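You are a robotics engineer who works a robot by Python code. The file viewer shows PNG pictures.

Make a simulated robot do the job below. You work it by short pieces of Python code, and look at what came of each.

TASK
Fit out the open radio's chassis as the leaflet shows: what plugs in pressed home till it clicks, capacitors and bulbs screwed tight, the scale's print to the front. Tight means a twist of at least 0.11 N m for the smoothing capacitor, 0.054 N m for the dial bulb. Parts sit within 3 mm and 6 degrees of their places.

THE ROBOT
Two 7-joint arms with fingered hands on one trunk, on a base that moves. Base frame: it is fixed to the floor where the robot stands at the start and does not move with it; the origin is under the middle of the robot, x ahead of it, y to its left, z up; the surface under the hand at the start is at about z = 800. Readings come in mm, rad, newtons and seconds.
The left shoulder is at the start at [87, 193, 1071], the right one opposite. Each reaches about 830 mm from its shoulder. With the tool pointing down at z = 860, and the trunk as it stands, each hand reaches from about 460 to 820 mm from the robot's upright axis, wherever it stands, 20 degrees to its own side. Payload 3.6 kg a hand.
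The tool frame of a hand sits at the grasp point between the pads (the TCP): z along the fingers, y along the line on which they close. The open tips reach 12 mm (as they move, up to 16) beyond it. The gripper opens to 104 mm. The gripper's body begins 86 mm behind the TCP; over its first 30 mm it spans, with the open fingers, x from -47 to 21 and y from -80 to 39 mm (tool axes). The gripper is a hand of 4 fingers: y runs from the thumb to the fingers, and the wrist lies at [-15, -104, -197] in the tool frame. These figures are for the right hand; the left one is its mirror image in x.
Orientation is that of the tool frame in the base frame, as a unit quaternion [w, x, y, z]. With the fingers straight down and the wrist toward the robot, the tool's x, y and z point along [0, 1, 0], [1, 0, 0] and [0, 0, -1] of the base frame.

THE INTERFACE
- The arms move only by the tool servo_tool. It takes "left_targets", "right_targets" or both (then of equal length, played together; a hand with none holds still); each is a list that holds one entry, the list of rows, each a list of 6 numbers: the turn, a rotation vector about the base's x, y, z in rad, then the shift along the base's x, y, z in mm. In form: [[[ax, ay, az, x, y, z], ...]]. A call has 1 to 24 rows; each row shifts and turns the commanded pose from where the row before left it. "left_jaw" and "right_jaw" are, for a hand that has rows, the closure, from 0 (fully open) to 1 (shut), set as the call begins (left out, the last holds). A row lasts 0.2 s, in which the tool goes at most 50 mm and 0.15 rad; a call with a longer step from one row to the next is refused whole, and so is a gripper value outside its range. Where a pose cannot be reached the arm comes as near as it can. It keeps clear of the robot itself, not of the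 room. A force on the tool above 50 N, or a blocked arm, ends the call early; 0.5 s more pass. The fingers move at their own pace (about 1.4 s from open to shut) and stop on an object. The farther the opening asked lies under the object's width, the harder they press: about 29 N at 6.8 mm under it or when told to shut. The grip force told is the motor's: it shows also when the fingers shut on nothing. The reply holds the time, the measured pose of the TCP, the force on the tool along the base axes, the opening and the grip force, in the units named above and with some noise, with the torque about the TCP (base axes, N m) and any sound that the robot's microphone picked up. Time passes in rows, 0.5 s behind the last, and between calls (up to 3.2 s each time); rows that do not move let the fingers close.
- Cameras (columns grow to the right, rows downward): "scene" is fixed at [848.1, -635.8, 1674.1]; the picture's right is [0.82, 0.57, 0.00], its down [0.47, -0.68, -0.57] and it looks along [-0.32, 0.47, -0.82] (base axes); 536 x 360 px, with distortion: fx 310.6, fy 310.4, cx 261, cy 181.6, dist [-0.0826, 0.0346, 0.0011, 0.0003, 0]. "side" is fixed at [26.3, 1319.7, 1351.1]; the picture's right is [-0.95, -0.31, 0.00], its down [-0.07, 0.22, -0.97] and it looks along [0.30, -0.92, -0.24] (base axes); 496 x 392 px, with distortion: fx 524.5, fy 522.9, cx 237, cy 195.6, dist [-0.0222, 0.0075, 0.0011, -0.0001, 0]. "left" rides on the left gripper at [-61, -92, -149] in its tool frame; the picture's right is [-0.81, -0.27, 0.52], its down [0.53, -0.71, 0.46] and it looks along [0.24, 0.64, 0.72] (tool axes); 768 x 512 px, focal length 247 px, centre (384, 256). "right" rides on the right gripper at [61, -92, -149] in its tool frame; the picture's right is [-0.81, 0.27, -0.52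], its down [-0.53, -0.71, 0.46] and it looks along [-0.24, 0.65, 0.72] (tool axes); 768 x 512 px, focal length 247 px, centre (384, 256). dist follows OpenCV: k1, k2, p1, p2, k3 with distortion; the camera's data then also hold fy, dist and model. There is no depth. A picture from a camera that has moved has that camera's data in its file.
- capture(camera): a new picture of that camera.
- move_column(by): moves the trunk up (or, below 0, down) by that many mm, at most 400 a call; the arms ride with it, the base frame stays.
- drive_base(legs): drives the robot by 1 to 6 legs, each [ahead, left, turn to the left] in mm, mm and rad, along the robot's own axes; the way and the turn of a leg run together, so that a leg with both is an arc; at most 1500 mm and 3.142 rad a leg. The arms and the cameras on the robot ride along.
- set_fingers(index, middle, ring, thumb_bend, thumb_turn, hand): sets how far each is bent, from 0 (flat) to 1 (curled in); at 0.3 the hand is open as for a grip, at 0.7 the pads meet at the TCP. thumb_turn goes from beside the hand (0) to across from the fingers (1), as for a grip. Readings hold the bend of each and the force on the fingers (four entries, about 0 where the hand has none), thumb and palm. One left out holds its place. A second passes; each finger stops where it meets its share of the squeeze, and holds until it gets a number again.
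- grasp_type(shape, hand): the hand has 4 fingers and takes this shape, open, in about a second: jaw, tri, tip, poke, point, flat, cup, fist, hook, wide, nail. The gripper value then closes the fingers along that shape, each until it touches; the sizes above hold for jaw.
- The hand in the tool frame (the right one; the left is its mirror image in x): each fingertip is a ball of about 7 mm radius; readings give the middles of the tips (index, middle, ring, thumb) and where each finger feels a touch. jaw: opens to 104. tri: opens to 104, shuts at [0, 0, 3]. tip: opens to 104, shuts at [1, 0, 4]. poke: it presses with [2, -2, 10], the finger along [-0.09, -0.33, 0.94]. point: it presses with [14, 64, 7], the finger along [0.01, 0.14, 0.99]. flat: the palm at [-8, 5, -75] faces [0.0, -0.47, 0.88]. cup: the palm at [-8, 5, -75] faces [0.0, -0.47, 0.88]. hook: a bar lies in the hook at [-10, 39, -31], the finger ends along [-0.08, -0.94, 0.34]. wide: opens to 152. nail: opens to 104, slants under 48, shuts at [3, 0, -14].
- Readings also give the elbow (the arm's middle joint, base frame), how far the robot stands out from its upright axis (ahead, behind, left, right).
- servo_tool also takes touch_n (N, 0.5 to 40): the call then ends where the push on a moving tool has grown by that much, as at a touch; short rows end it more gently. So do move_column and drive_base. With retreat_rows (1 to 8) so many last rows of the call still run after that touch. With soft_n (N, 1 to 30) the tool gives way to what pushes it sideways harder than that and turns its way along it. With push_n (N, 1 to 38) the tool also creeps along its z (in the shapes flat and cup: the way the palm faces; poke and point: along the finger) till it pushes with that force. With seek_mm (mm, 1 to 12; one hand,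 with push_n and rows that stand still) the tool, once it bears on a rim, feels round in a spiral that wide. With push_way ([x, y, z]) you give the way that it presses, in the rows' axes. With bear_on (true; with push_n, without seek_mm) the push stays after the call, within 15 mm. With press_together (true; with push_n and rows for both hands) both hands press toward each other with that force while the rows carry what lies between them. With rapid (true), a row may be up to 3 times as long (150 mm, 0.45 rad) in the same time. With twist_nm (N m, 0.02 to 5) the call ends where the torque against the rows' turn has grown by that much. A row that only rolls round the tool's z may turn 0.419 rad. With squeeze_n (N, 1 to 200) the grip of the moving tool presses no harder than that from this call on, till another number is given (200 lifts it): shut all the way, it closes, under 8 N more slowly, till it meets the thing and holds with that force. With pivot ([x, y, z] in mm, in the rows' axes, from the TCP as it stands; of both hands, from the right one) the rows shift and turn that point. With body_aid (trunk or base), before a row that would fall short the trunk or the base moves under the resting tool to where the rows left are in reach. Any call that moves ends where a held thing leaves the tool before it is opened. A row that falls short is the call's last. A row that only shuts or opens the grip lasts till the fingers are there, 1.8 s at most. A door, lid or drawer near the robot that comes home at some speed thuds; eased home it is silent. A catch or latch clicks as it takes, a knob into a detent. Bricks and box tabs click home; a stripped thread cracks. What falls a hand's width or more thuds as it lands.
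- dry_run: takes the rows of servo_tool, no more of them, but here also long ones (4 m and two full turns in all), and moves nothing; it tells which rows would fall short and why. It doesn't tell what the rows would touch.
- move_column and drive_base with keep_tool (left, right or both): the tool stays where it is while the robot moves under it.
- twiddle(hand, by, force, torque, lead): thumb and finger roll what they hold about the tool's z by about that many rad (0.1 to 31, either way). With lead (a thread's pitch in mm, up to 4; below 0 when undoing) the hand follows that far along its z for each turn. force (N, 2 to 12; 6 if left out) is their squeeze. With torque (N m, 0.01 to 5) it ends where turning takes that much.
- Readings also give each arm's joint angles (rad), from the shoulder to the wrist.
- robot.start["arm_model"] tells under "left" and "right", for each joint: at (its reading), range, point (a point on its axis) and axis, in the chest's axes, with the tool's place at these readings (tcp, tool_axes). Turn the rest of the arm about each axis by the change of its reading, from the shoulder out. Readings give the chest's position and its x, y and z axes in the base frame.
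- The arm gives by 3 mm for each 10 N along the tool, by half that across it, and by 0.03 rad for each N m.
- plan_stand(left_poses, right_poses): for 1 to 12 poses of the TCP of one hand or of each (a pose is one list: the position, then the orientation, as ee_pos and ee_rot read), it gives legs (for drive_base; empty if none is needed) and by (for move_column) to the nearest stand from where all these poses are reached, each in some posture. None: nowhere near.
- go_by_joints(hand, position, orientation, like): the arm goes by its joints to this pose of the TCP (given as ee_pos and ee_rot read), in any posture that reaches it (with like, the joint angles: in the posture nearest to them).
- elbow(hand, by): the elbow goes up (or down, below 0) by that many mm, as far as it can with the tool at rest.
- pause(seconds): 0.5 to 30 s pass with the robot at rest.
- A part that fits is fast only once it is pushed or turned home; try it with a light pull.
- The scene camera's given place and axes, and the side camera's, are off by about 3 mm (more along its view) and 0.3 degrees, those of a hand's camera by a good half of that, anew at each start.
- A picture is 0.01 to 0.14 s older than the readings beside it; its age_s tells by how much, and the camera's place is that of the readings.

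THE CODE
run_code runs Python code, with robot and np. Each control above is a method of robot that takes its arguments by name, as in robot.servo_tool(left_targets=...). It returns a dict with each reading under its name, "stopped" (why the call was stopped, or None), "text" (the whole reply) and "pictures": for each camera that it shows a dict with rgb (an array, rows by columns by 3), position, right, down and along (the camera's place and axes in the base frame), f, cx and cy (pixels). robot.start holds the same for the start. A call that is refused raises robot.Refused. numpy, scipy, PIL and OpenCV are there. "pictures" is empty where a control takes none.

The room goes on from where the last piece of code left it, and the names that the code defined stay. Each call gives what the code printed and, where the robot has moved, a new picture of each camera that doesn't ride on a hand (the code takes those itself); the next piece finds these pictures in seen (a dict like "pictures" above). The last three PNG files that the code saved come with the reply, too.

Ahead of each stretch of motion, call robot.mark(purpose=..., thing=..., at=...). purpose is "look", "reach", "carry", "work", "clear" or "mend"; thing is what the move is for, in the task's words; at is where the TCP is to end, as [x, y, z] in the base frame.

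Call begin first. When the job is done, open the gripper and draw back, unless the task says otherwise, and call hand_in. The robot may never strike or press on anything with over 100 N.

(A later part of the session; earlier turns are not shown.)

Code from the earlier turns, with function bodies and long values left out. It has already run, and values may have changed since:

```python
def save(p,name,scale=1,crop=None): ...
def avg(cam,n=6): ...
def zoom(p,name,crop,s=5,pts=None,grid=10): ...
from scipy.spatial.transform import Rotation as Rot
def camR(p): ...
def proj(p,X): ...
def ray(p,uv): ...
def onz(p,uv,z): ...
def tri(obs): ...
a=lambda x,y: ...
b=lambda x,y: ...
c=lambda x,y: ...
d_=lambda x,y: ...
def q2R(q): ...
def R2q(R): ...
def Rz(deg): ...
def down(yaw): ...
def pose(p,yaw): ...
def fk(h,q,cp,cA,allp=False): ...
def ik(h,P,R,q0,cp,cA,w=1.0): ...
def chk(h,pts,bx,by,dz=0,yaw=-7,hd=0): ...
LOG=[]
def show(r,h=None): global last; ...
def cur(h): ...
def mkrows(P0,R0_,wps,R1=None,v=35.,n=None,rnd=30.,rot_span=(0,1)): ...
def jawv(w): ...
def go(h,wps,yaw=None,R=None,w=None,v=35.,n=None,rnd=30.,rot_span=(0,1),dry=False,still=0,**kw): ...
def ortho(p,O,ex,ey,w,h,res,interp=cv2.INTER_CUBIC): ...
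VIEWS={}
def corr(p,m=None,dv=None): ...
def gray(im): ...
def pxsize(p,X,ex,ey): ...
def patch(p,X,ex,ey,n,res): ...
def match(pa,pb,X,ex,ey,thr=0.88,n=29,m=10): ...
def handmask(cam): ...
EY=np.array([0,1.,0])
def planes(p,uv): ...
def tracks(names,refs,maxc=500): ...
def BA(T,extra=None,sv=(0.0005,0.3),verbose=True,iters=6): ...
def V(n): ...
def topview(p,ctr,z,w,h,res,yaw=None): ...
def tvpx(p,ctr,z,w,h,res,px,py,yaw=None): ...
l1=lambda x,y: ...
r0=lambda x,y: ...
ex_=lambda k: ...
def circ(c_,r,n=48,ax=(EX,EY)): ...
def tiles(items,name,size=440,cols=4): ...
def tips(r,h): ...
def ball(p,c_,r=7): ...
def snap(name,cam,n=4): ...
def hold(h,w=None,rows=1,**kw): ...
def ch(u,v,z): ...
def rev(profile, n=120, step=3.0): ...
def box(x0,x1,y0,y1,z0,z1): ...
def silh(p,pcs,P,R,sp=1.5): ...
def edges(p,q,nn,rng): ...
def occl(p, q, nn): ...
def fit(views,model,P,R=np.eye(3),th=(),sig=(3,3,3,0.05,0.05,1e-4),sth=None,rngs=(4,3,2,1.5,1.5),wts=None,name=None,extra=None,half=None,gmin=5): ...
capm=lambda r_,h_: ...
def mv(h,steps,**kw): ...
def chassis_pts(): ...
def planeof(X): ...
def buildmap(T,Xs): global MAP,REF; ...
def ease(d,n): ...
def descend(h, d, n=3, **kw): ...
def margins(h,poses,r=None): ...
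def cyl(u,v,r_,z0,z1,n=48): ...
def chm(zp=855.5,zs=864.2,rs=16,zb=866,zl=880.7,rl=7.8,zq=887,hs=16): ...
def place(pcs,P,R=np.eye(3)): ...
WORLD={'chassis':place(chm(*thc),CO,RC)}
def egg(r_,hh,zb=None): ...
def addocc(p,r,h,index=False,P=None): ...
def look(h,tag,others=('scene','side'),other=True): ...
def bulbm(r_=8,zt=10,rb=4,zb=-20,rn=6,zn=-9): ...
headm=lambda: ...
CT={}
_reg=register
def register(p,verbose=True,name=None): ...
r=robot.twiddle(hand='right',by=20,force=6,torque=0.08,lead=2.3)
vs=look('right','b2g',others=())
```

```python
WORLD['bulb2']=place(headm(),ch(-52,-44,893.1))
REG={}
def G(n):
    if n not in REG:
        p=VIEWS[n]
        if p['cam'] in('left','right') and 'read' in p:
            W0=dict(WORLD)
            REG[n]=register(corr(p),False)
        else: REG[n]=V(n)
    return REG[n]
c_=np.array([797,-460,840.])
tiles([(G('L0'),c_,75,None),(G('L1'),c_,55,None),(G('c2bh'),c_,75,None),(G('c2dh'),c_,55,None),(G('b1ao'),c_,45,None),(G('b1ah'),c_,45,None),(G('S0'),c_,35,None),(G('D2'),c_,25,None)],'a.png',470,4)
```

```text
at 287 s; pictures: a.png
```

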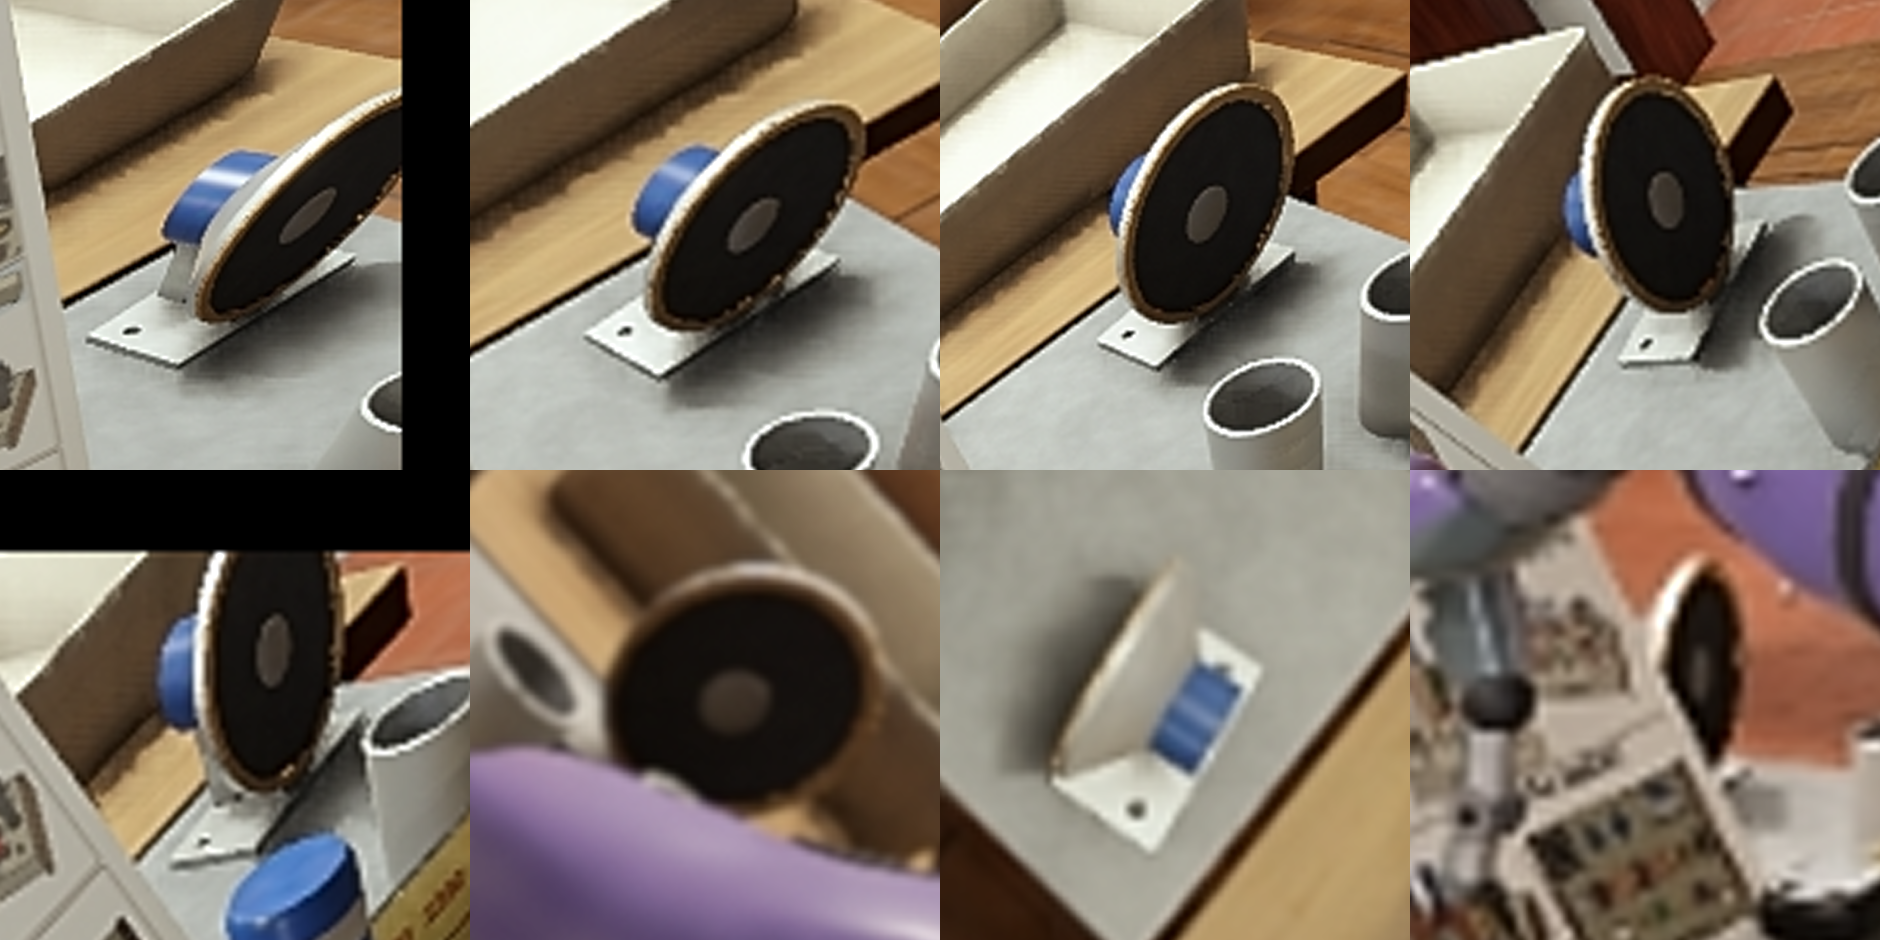

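```python
def tp_(n,half,x,y,size=470,c=None):
    p=G(n); c=c_ if c is None else c
    return (p,proj(p,c)[0]+(np.array([x,y])-size/2)*2*half/size)
hL=tri([tp_('L0',75,131,330),tp_('L1',55,155,331),tp_('c2bh',75,189,334),tp_('c2dh',55,236,343),tp_('b1ao',45,205,373)]);print('holeL',hL)
print('BL',tri([tp_('L0',75,87,340),tp_('L1',55,115,336),tp_('c2bh',75,158,344),tp_('c2dh',55,210,361),tp_('b1ao',45,172,390),tp_('S0',35,322,195)]))
print('FL',tri([tp_('L0',75,181,364),tp_('L1',55,191,377),tp_('c2bh',75,218,367),tp_('c2dh',55,287,360),tp_('b1ao',45,250,382)]))
print('FR',tri([tp_('L0',75,354,257),tp_('L1',55,369,257),tp_('c2bh',75,355,252),tp_('c2dh',55,355,221),tp_('b1ao',45,365,242),tp_('S0',35,112,309)]))
print('holeR',onz(*tp_('S0',35,196,338),hL[0][2]),'BR',onz(*tp_('S0',35,212,383),hL[0][2]))
EZ=np.array([0,0,1.])
def xcyl(x0,r0_,x1,r1,zc,n=60): return [np.vstack([circ((x0,0,zc),r0_,n,(EY,EZ)),circ((x1,0,zc),r1,n,(EY,EZ))])]
def spk(xa=-30,xb=14,w=42,hc=48,R_=45,xf=-33,xc=-5,rm=18,xm=14):
    return box(xa,xb,-w,w,-3,0)+xcyl(xf,R_,xf+4,R_,hc)+xcyl(xf+4,R_,xc,rm,hc)+xcyl(xc,rm,xm,rm,hc)
sv=[G(n) for n in ['L0','L1','c2bh','c2dh','b1ao','b1ah','S0','c1ah']]
Ps,Rs,ths=fit(sv,spk,(803.5,-460,803.5),Rz(-1),th=(-30,14,42,48,45,-33,-5,18,14),sth=[3]*9,sig=(0.5,2,1,1e-4,1e-4,0.05),name='a.png',rngs=(6,5,4,3,2,1.5,1.5))
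```

```text
holeL (array([ 804.07, -429.5 ,  804.72]), array([-0.02,  0.2 ,  0.26, -0.05, -0.09, -0.16,  0.07,  0.16, -0.21, -0.09]))
BL (array([ 815.41, -418.07,  804.26]), array([ 0.41, -0.61,  0.42,  0.09,  0.07, -0.41, -0.11,  0.69, -0.4 ,  0.97,  0.26, -0.36]))
FL (array([ 769.22, -420.37,  803.45]), array([-0.6 ,  0.55,  0.2 , -0.1 ,  0.12,  0.08, -0.77, -0.53,  1.13, -0.38]))
FR (array([ 771.35, -503.22,  803.8 ]), array([ 0.14,  0.  ,  0.01,  0.69,  0.32, -0.39,  0.02,  0.01, -0.53,  0.02,  0.49,  0.04]))
holeR [ 803.37 -494.06  804.72] BR [ 817.5  -504.27  804.72]
P [ 803.45 -460.65  806.55] axis [-0.0, -0.0, 1.0] yaw 1.0 th [-32.18  13.15  40.63  48.03  43.76 -32.82  -4.19  19.04  14.23] sd [0.47 0.21 0.26] [0.01 0.01 0.2 ] [0.55 0.62 0.24 0.28 0.14 0.52 0.86 0.22 0.57]
at 287 s; pictures: a.png
```

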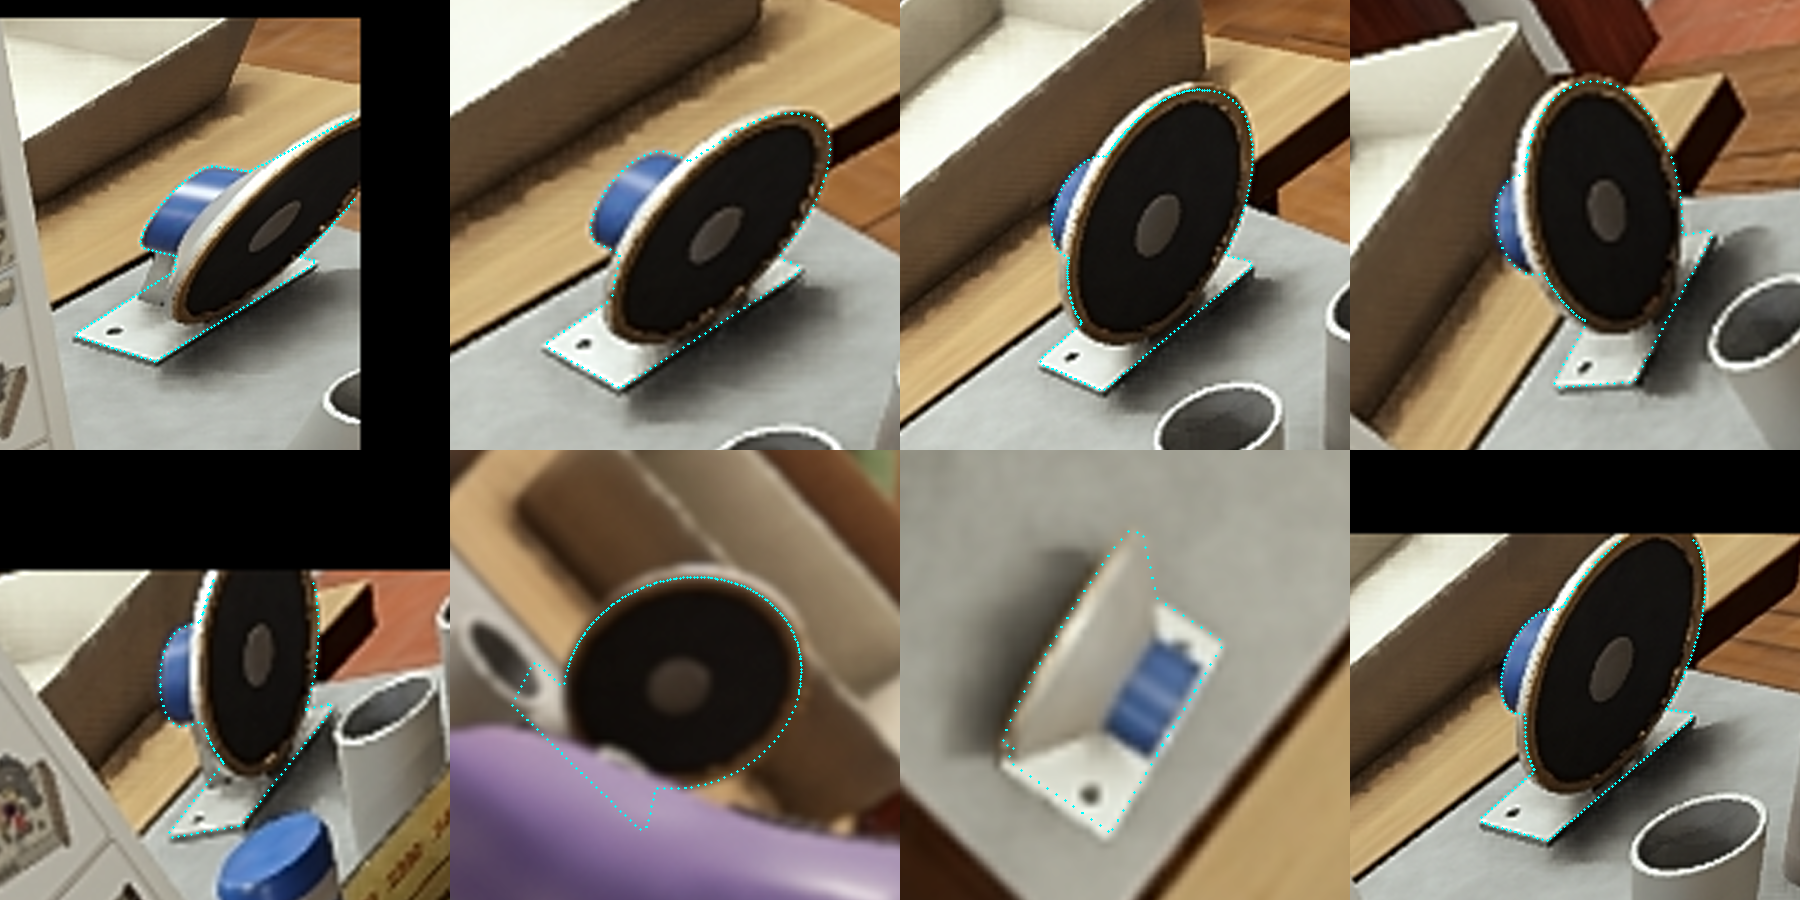

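```python
robot.mark(purpose='reach',thing='loudspeaker',at=[794,-461.5,864])
print(' '.join('%.0f/%.2f'%(e,m) for e,m,q in chk('right',[(794,-461,864,1.3),(794,-461,960,1.3),(531,-276,916,-7),(531,-276,980,-7)],40,-183)))
P,R=cur('right')
r=go('right',[(P[0],P[1],945),(560,-340,965),(679,-431.5,950)],yaw=1.3,v=38,rnd=35,rot_span=(0.15,1))
r=robot.grasp_type(shape='tri',hand='right'); show(r,'right')
r=robot.drive_base(legs=[[115,-30,0]]); show(r); print(r['robot x, y, heading'],r['right_fingertips'],r['right_joint angles'])
vs=look('right','spa',others=('scene',))
save(vs[0],'a.png',2)
```

```text
0/0.14 0/0.01 0/0.28 0/0.34
right pos [679.0, -430.8, 947.4] yaw 1.5 z [0.004, 0.004, -1.0] F [0.2, 0.1, 0.6] M [0.01, -0.01, -0.01] w 33.2 g 0.1 ff [0.1, 0.0, 0.1, 0.0, 0.0, 0.0]
t 290.0 stopped: None | right joints allow a turn about the tool's z of: [0.873, 0.0]
right pos [679.0, -430.6, 947.2] yaw 1.5 z [0.006, 0.0, -1.0] F [-0.5, -0.9, -0.2] M [0.0, 0.03, -0.03] w 100.8 g 0.1 ff [0.0, 0.1, 0.1, 0.0, 0.0, 0.0]
t 290.9 stopped: None | 
left pos [524.9, 81.2, 964.5] yaw -25.3 z [0.003, -0.001, -1.0] F [0.3, -0.7, -0.2] M [0.02, 0.01, 0.0] w 41.3 g 0.1 ff [0.0, 0.0, 0.0, 0.1, 0.0, 0.0]
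right pos [792.8, -461.3, 948.2] yaw 1.5 z [0.006, 0.003, -1.0] F [1.3, -0.1, -0.2] M [-0.03, 0.0, 0.02] w 98.2 g 0.0 ff [0.1, 0.0, 0.0, 0.0, 0.0, 0.0]
t 292.4 stopped: None | 
[38.5, -181.1, -0.004] [[9.1, 57.5, 3.4], [-8.5, 58.5, 3.9], [-25.4, -7.4, -55.6], [0.3, -59.2, 2.2]] [2.187, 0.538, -1.236, 0.777, -1.929, 1.178, -2.946]
reg right TCP true [ 793.93 -460.94  948.05] d [ 1.13  0.36 -0.15] toolz [0.005, 0.0, -1.0] yaw 1.3
at 292 s; pictures: scene, side, a.png
```

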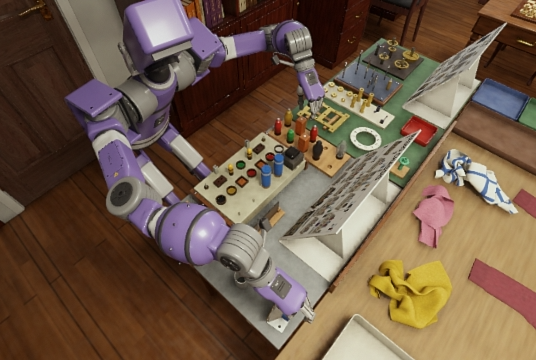

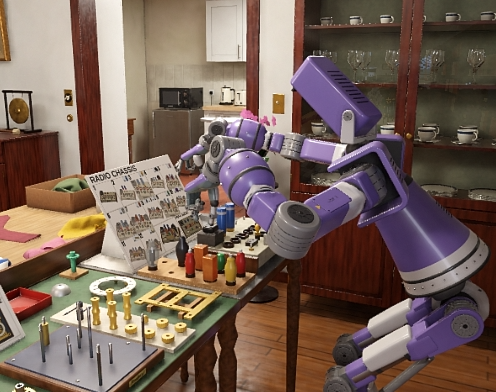

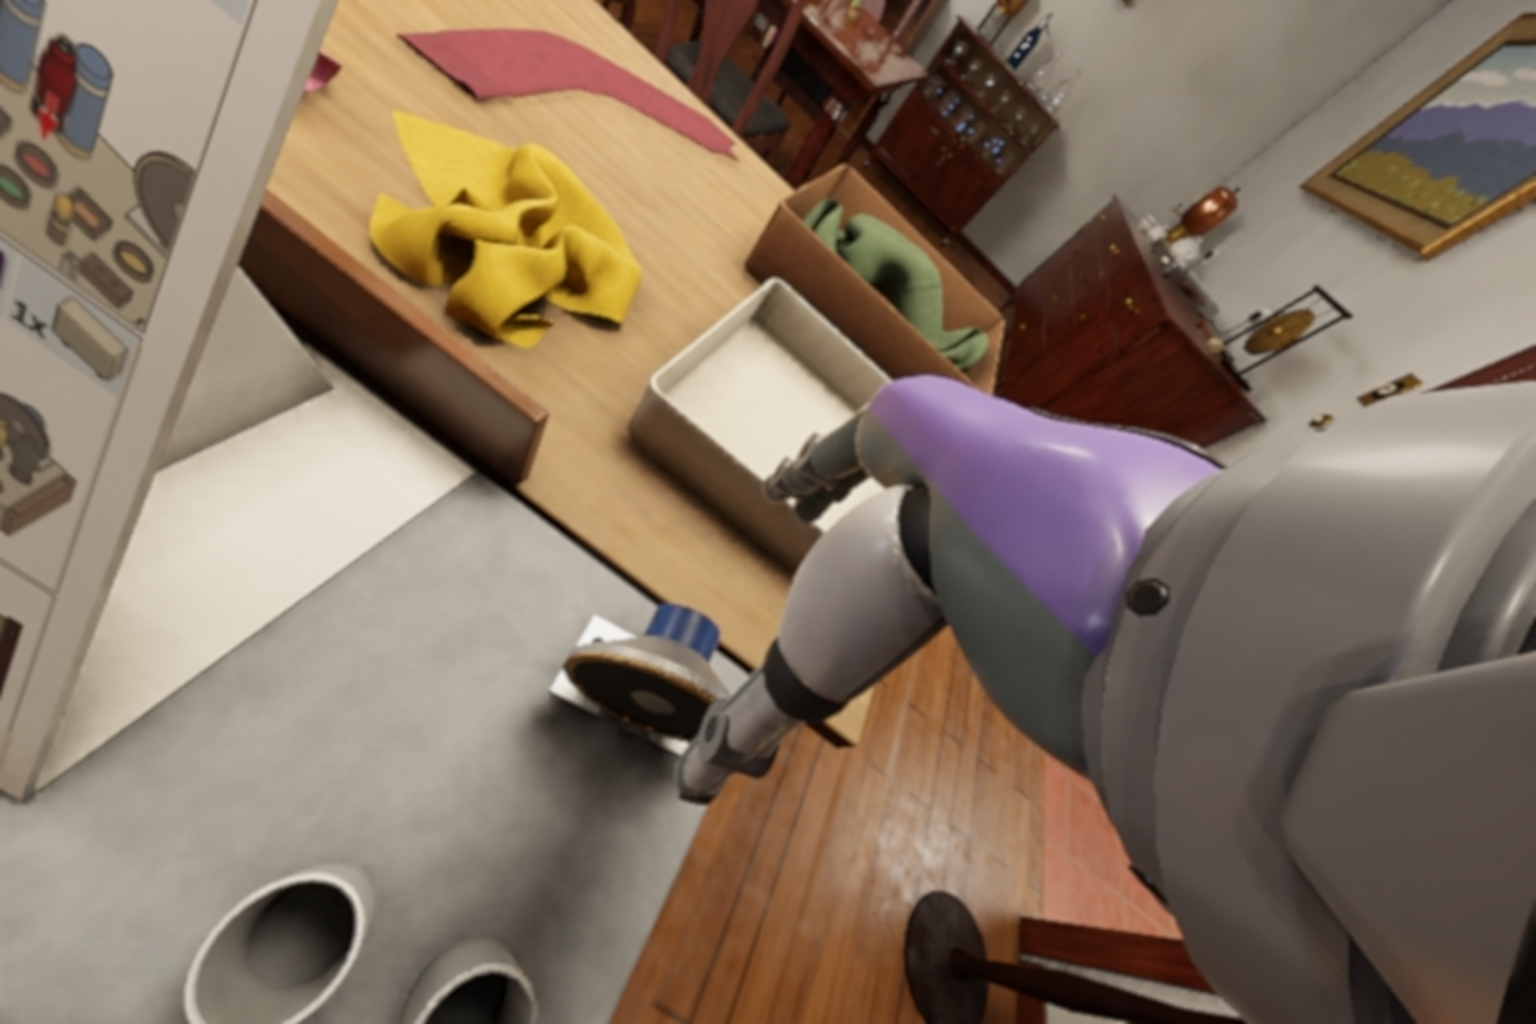

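```python
REG['spah']=vs[0]
sv=[vs[0]]+[G(n) for n in ['L0','L1','c2bh','c2dh','b1ao','S0','c1ah']]
Ps,Rs,ths=fit(sv,spk,(804.5,-461.3,804.7),Rz(1.3),th=(-34,12,42.3,50,46,-35,-7,19,12.5),sth=[1,1,.5,1,.5,1,2,1,1],sig=(0.3,1,0.5,1e-4,1e-4,0.03),name='a.png',rngs=(2,1.5,1.3,1.3))
print(Ps+Rs@[0,32,0],Ps+Rs@[0,-32,0])
go('right',[(793.5,-461.3,862)],dry=True)
pins=[ch(74,-72,868.5),ch(74,-136,868.5)]
pm=lambda r_,h_: cyl(0,0,r_,0,h_,24)
for k in (0,1):
    c=pins[k].copy(); c[2]=856.5
    fit([G(n) for n in ['c2bh','c2dh','b1ao','b1ah','c1ah','L1']],pm,c,th=(2.5,12),sig=(1,1,.2,1e-4,1e-4,1e-4),rngs=(2,1.5,1.3),name='b.png' if k else None); print(c)
```

```text
P [ 804.75 -460.94  806.26] axis [-0.0, 0.0, 1.0] yaw 1.2 th [-33.5   12.3   40.89  47.94  44.13 -33.78  -5.28  19.19  12.87] sd [0.26 0.18 0.21] [0.01 0.01 0.19] [0.31 0.41 0.21 0.27 0.14 0.32 0.7  0.2  0.36]
[ 804.07 -428.94  806.26] [ 805.43 -492.93  806.26]
every row is in reach
right fingertips at the last pose, as now bent (base frame): [[850.0, -450.0, 860.0], [853.0, -468.0, 859.0], [787.0, -486.0, 919.0], [735.0, -462.0, 860.0]]
P [ 544.25 -245.34  856.5 ] axis [-0.0, -0.0, 1.0] yaw -0.0 th [ 2.82 11.89] sd [0.21 0.15 0.19] [0.01 0.01 0.01] [0.11 0.54]
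[ 544.43 -245.46  856.5 ]
P [ 536.46 -308.75  856.46] axis [0.0, 0.0, 1.0] yaw 0.0 th [ 2.87 11.54] sd [0.16 0.19 0.19] [0.01 0.01 0.01] [0.09 0.48]
[ 536.67 -308.99  856.5 ]
at 292 s; pictures: scene, side, a.png, b.png
```

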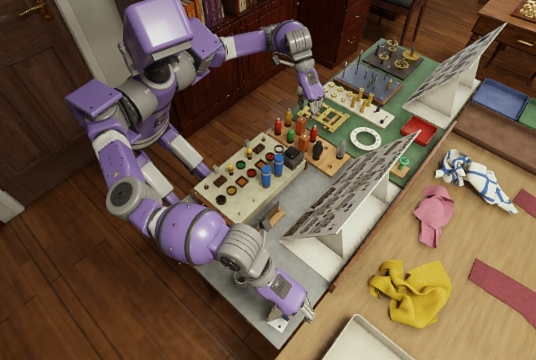

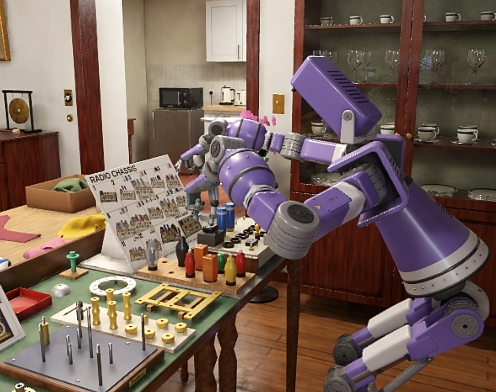

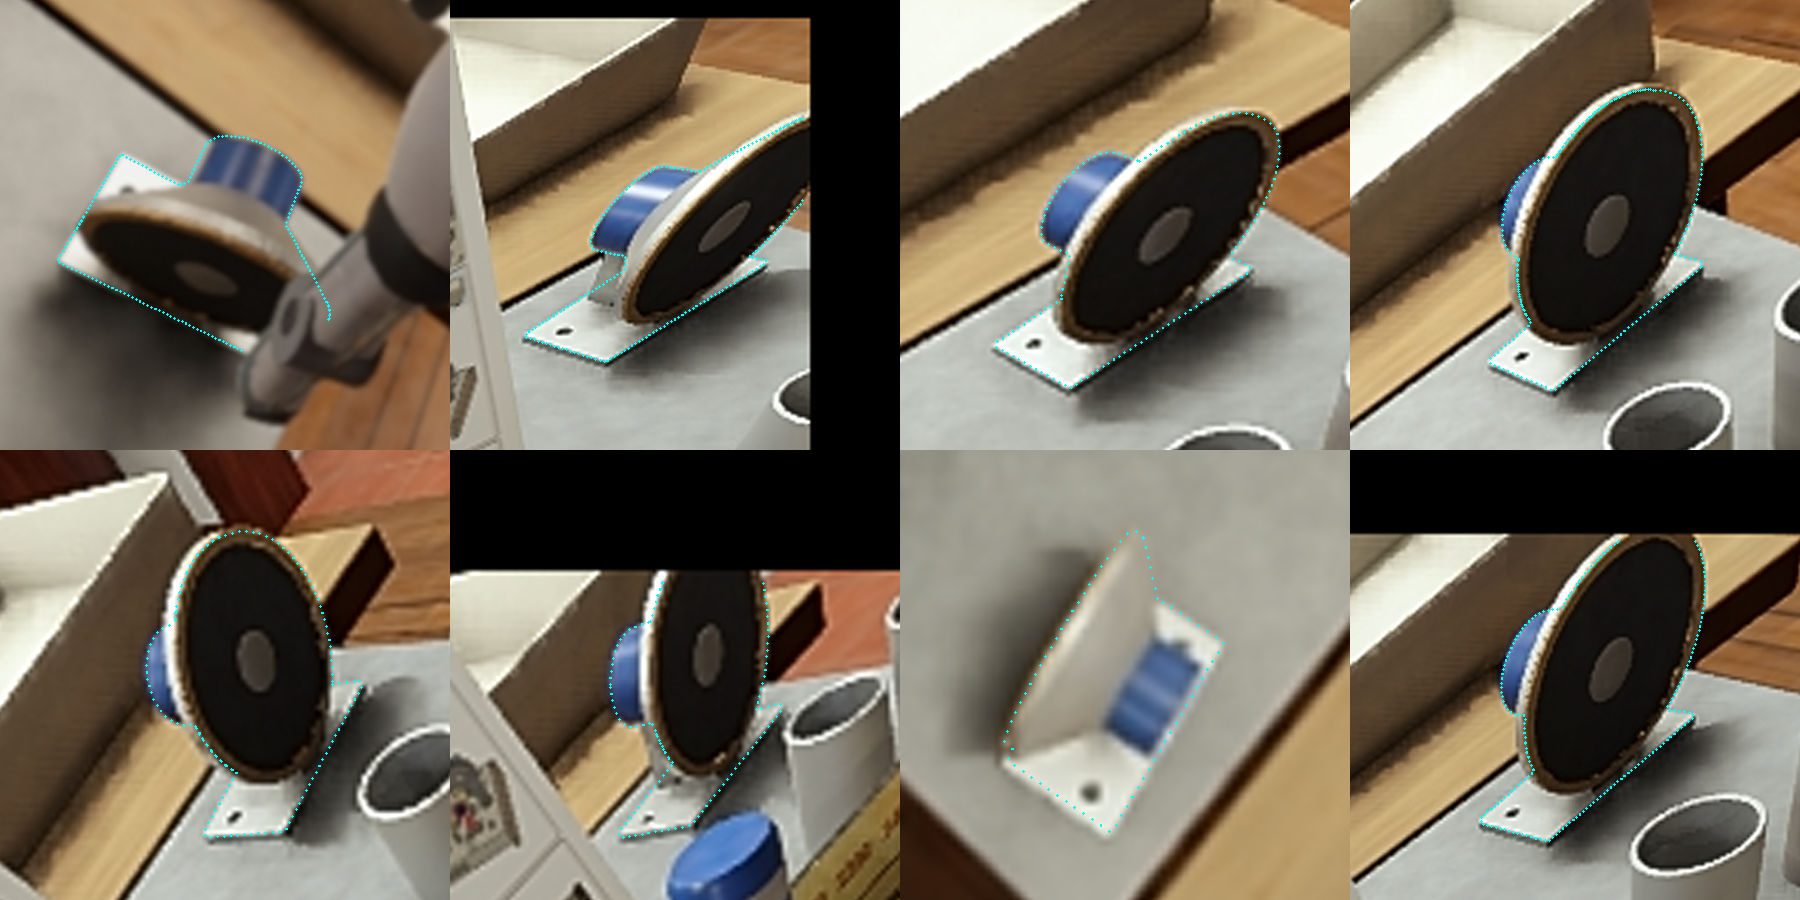

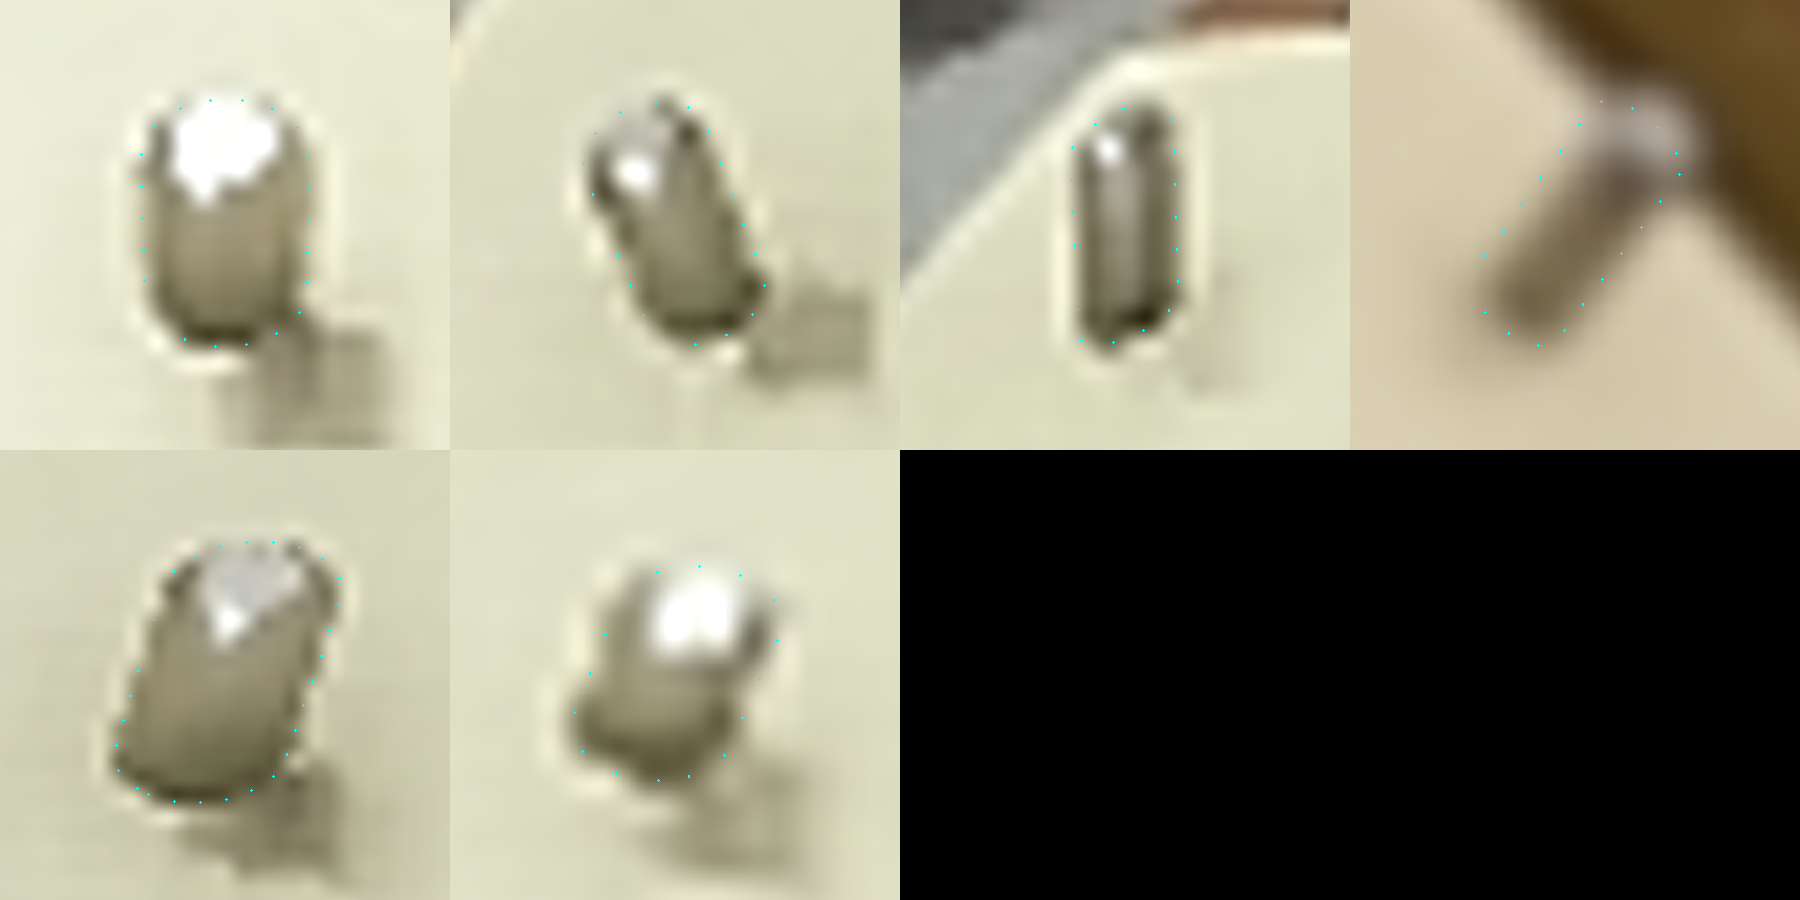

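```python
P,R=cur('right'); d=np.array([794.3,-461.4,862])-vs[0]['tcp']
r=descend('right',d,n=6,w=68); print(r['right_fingertips'])
vs=look('right','spb',others=(),other=False)
Ps2,Rs2,_=fit(vs,spk(*ths),Ps,Rs,sig=(2,2,0.5,1e-4,1e-4,0.01),name='a.png',rngs=(3,2,1.5))
print('speaker centre in tool',vs[0]['Rt'].T@(Ps2+Rs2@[-10.4,0,48]-vs[0]['tcp']))
```

```text
right pos [794.4, -461.5, 862.2] yaw 1.5 z [0.006, 0.003, -1.0] F [-0.1, -0.3, 1.1] M [0.0, -0.01, 0.01] w 68.1 g 0.1 ff [0.0, 0.1, 0.0, 0.0, 0.0, 0.0]
t 294.0 stopped: None | right joints allow a turn about the tool's z of: [1.047, 0.0]
[[9.2, 41.3, 4.0], [-8.4, 40.7, 3.9], [-24.7, -8.1, -55.3], [0.6, -42.7, 2.8]]
reg right TCP true [ 794.12 -461.13  862.86] d [-0.28  0.37  0.66] toolz [0.004, 0.002, -1.0] yaw 1.3
P [ 804.73 -457.    806.11] axis [-0.0, 0.0, 1.0] yaw 1.2 th [] sd [0.53 0.41 0.48] [0.01 0.01 0.5 ] []
speaker centre in tool [3.89 0.27 8.75]
at 294 s; pictures: scene, side, a.png
```

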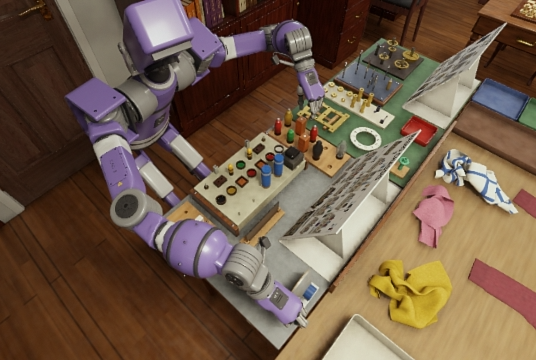

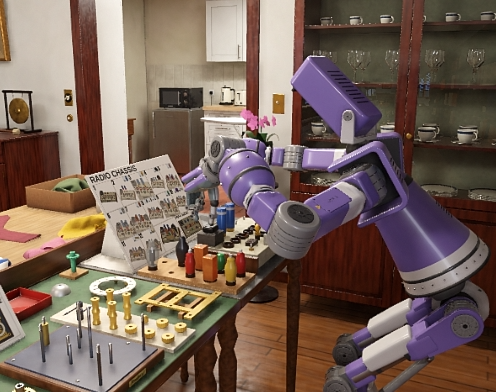

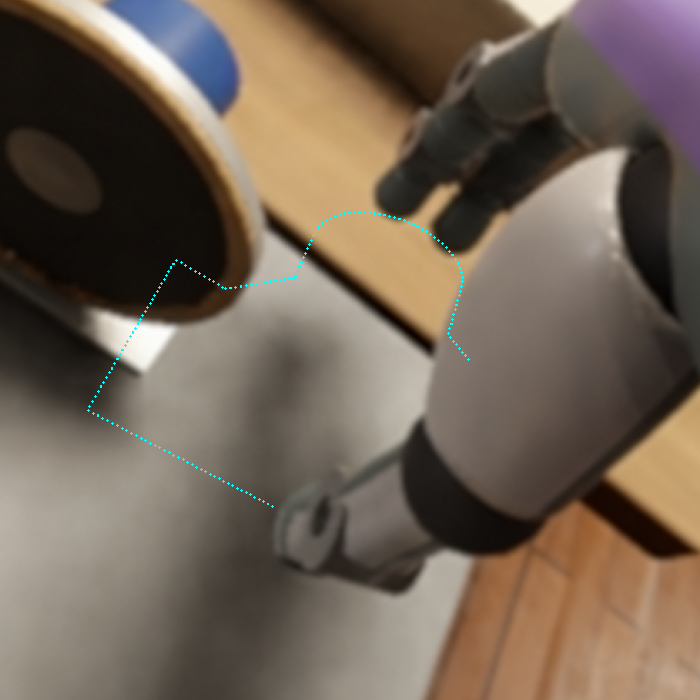

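```python
print(LOG[-1])
save(vs[0],'a.png',2)
s2=snap('spS2','scene'); s1=corr(VIEWS['spascene']) 
tiles([(V('S0'),(790,-440,840),70,None),(s1,(790,-440,840),70,None),(s2,(790,-440,840),70,None)],'b.png',640,3)
l2=snap('spL2','left'); save(l2,'c.png',2)
```

```text
clock: 294.0
left_ee_pos: [525.0, 81.0, 964.7]
left_ee_rot: [0.001, 0.845, 0.535, 0.001]
left_ft_force: [0.5, 0.1, -0.1]
left_moment: [0.03, 0.02, 0.0]
left_width: 41.3
left_grasp_force: 0.1
left_shape: tip
left_bend: [0.54, 0.93, 0.95, 0.54, 1.0]
left_finger forces: [0.0, 0.0, 0.0, 0.0, 0.0, 0.1]
left_fingertips: [[-0.2, 28.5, 3.8], [8.8, -3.6, -47.7], [25.4, -7.0, -56.0], [-0.1, -28.0, 3.5]]
left_joint angles: [1.639, 1.244, -0.611, 2.103, 1.44, -1.429, 0.323]
left_elbow: [236.4, 308.0, 1029.1]
right_ee_pos: [794.4, -461.5, 862.2]
right_ee_rot: [0.001, 0.698, 0.716, 0.003]
right_ft_force: [-0.1, -0.3, 1.1]
right_moment: [0.0, -0.01, 0.01]
right_width: 68.1
right_grasp_force: 0.1
right_shape: tri
right_bend: [0.44, 0.44, 0.95, 0.44, 0.99]
right_finger forces: [0.0, 0.1, 0.0, 0.0, 0.0, 0.0]
right_fingertips: [[9.2, 41.3, 4.0], [-8.4, 40.7, 3.9], [-24.7, -8.1, -55.3], [0.6, -42.7, 2.8]]
right_joint angles: [2.037, 0.564, -1.26, 0.82, -1.957, 1.028, -2.908]
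right_elbow: [400.3, -518.3, 1039.2]
right joints allow a turn about the tool's z of: [1.047, 0.0]
trunk travel left (down, up): [-297.0, 239.0]
robot x, y, heading: [39.0, -181.2, -0.004]
stands out: [827.0, 285.0, 558.0, 404.0]
chest position: [109.8, -179.8, 1078.0]
chest axes: [[0.8251, -0.0014, -0.565], [0.0017, 1.0, 0.0001], [0.565, -0.001, 0.8251]]
at 294 s; pictures: a.png, b.png, c.png
```

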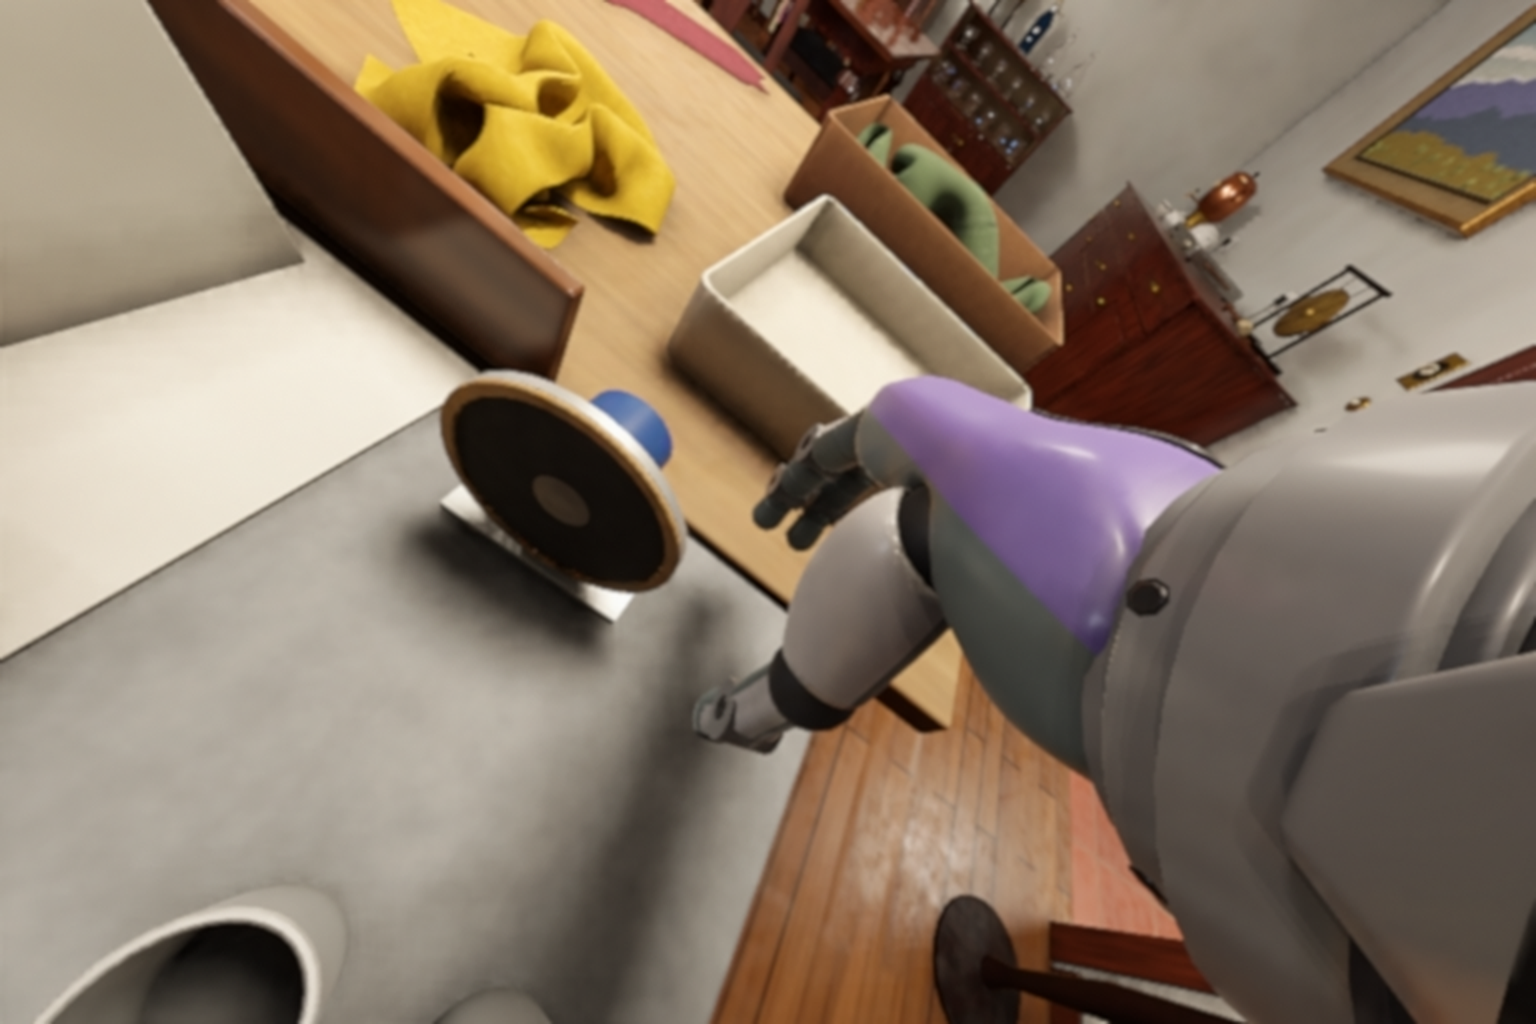

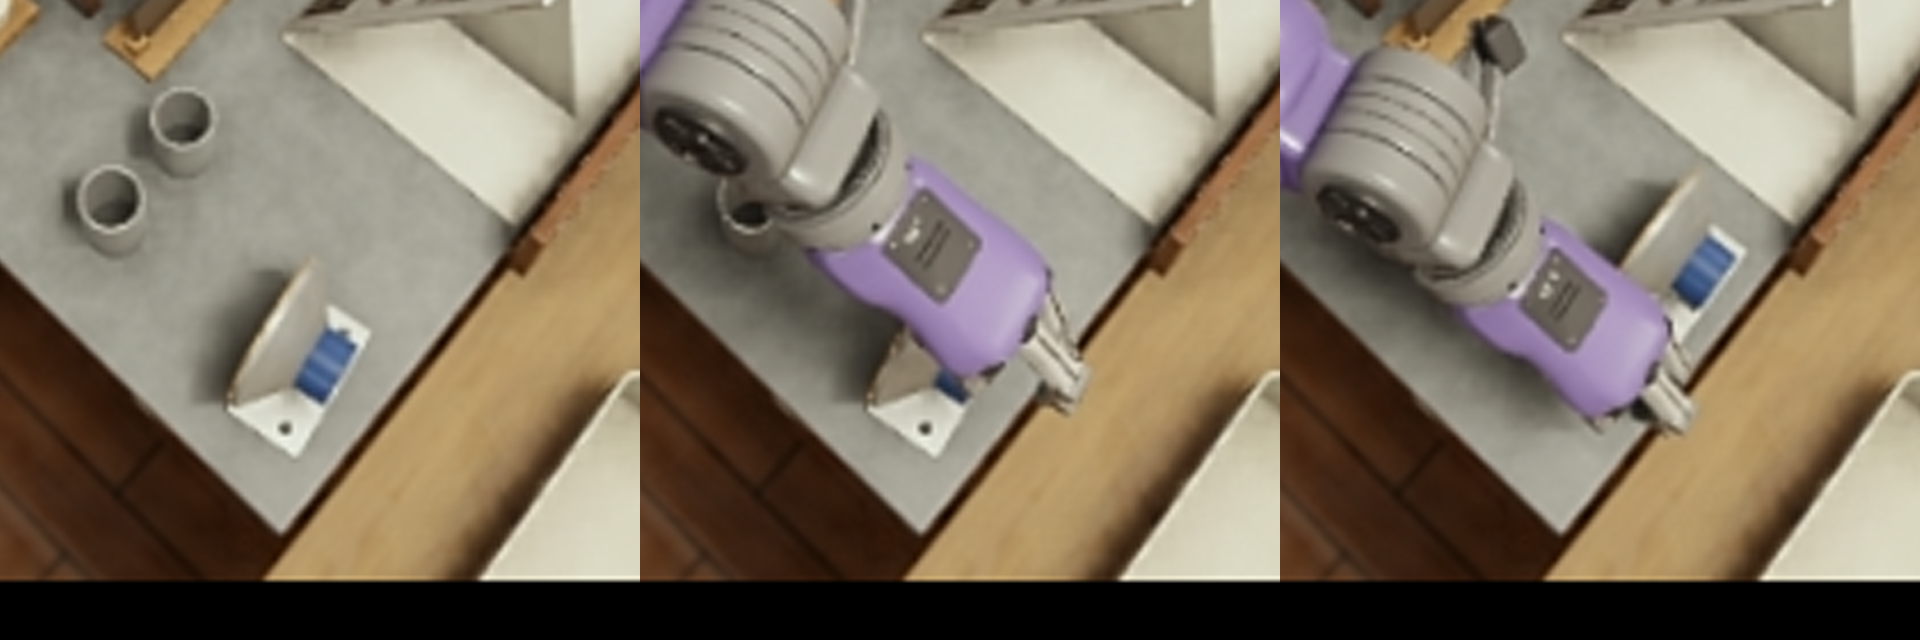

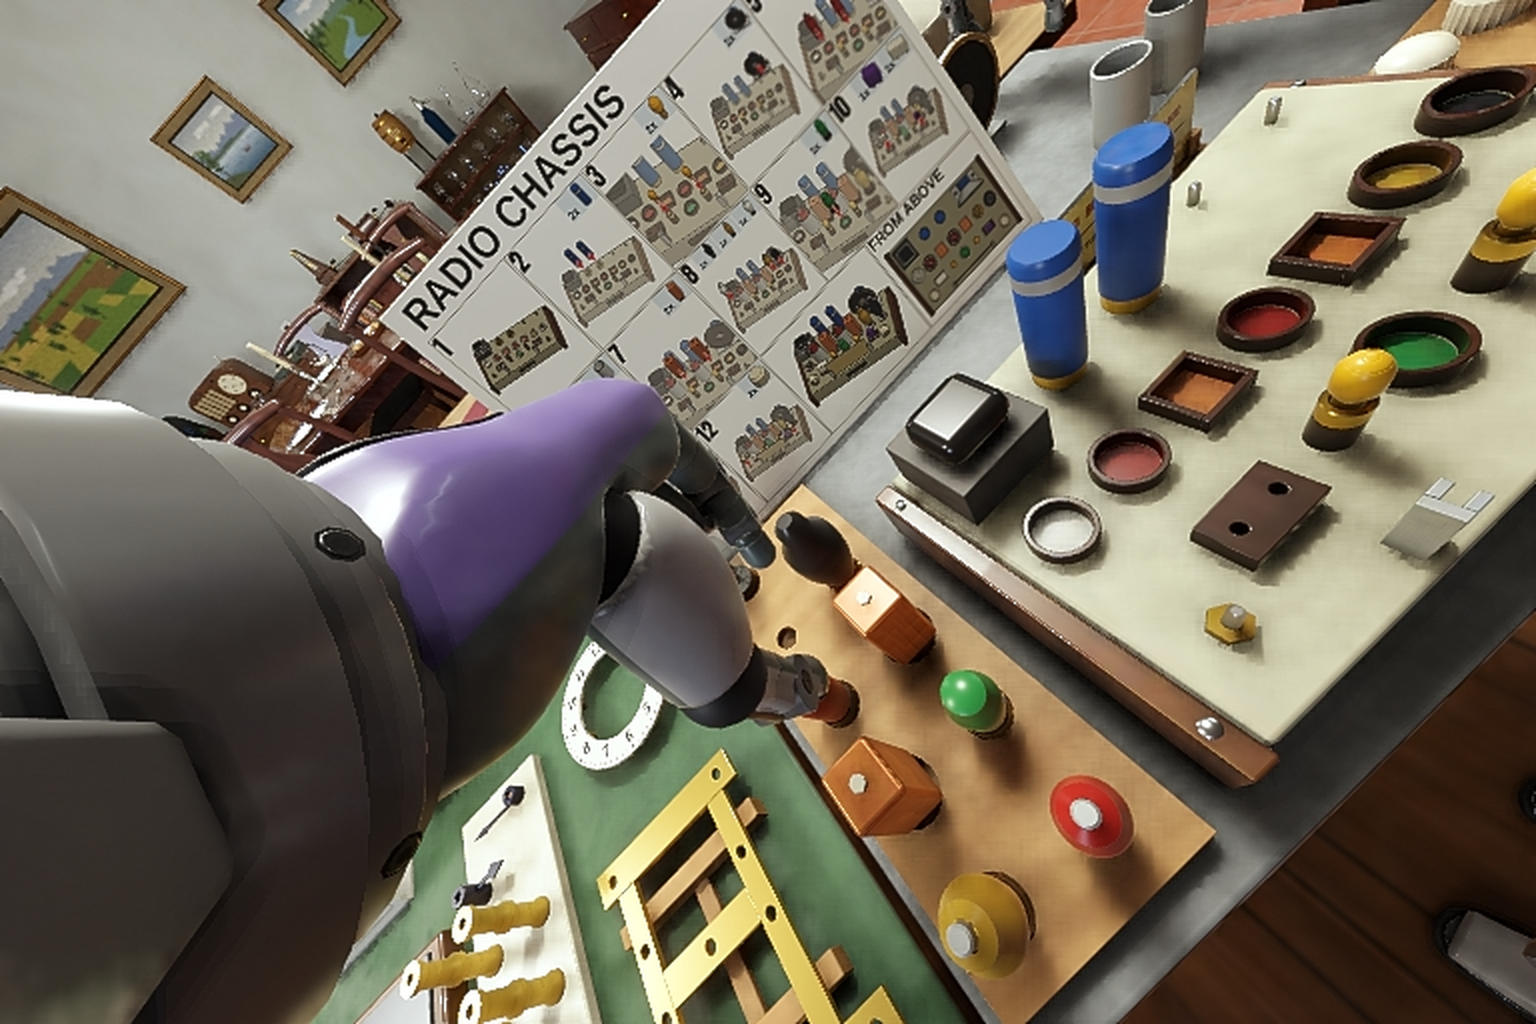

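```python
p=vs[0]; p['occ']=[]
z=804.5
a1=onz(p,(441/2,504/2),z); a2=onz(p,(615/2,621/2),z); print(a1,a2,np.linalg.norm(a1-a2))
yw=np.degrees(np.arctan2(-(a1-a2)[0],(a1-a2)[1])); c0=(a1+a2)/2+Rz(yw)@[34,0,0]; c0[2]=806.2; print(yw,c0)
Ps2,Rs2,_=fit([p,s2],spk(*ths),c0,Rz(yw),sig=(3,3,0.3,1e-4,1e-4,0.05),name='a.png',rngs=(4,3,2,1.5,1.5))
Pr,Rr=p['tcp'],p['Rt']
g=np.array([Pr+Rr@np.array([0,y,z]) for y in range(-80,81,10) for z in range(-100,11,10)])
pL=register(l2); gg=snap('spD','side')
tiles([(G('c2dh'),Ps,60,None)],'b.png',100,1)
```

```text
[ 791.44 -341.52  804.5 ] [ 785.03 -423.77  804.5 ] 82.49720916830354
-4.458352608651095 [ 822.14 -385.29  806.2 ]
P [ 821.89 -385.77  806.1 ] axis [-0.0, 0.0, 1.0] yaw -4.8 th [] sd [0.16 0.14 0.2 ] [0.01 0.01 0.15] []
reg left TCP true [526.94  81.97 964.72] d [1.94 0.97 0.02] toolz [0.004, -0.0, -1.0] yaw -25.3
at 294 s; pictures: a.png, b.png
```

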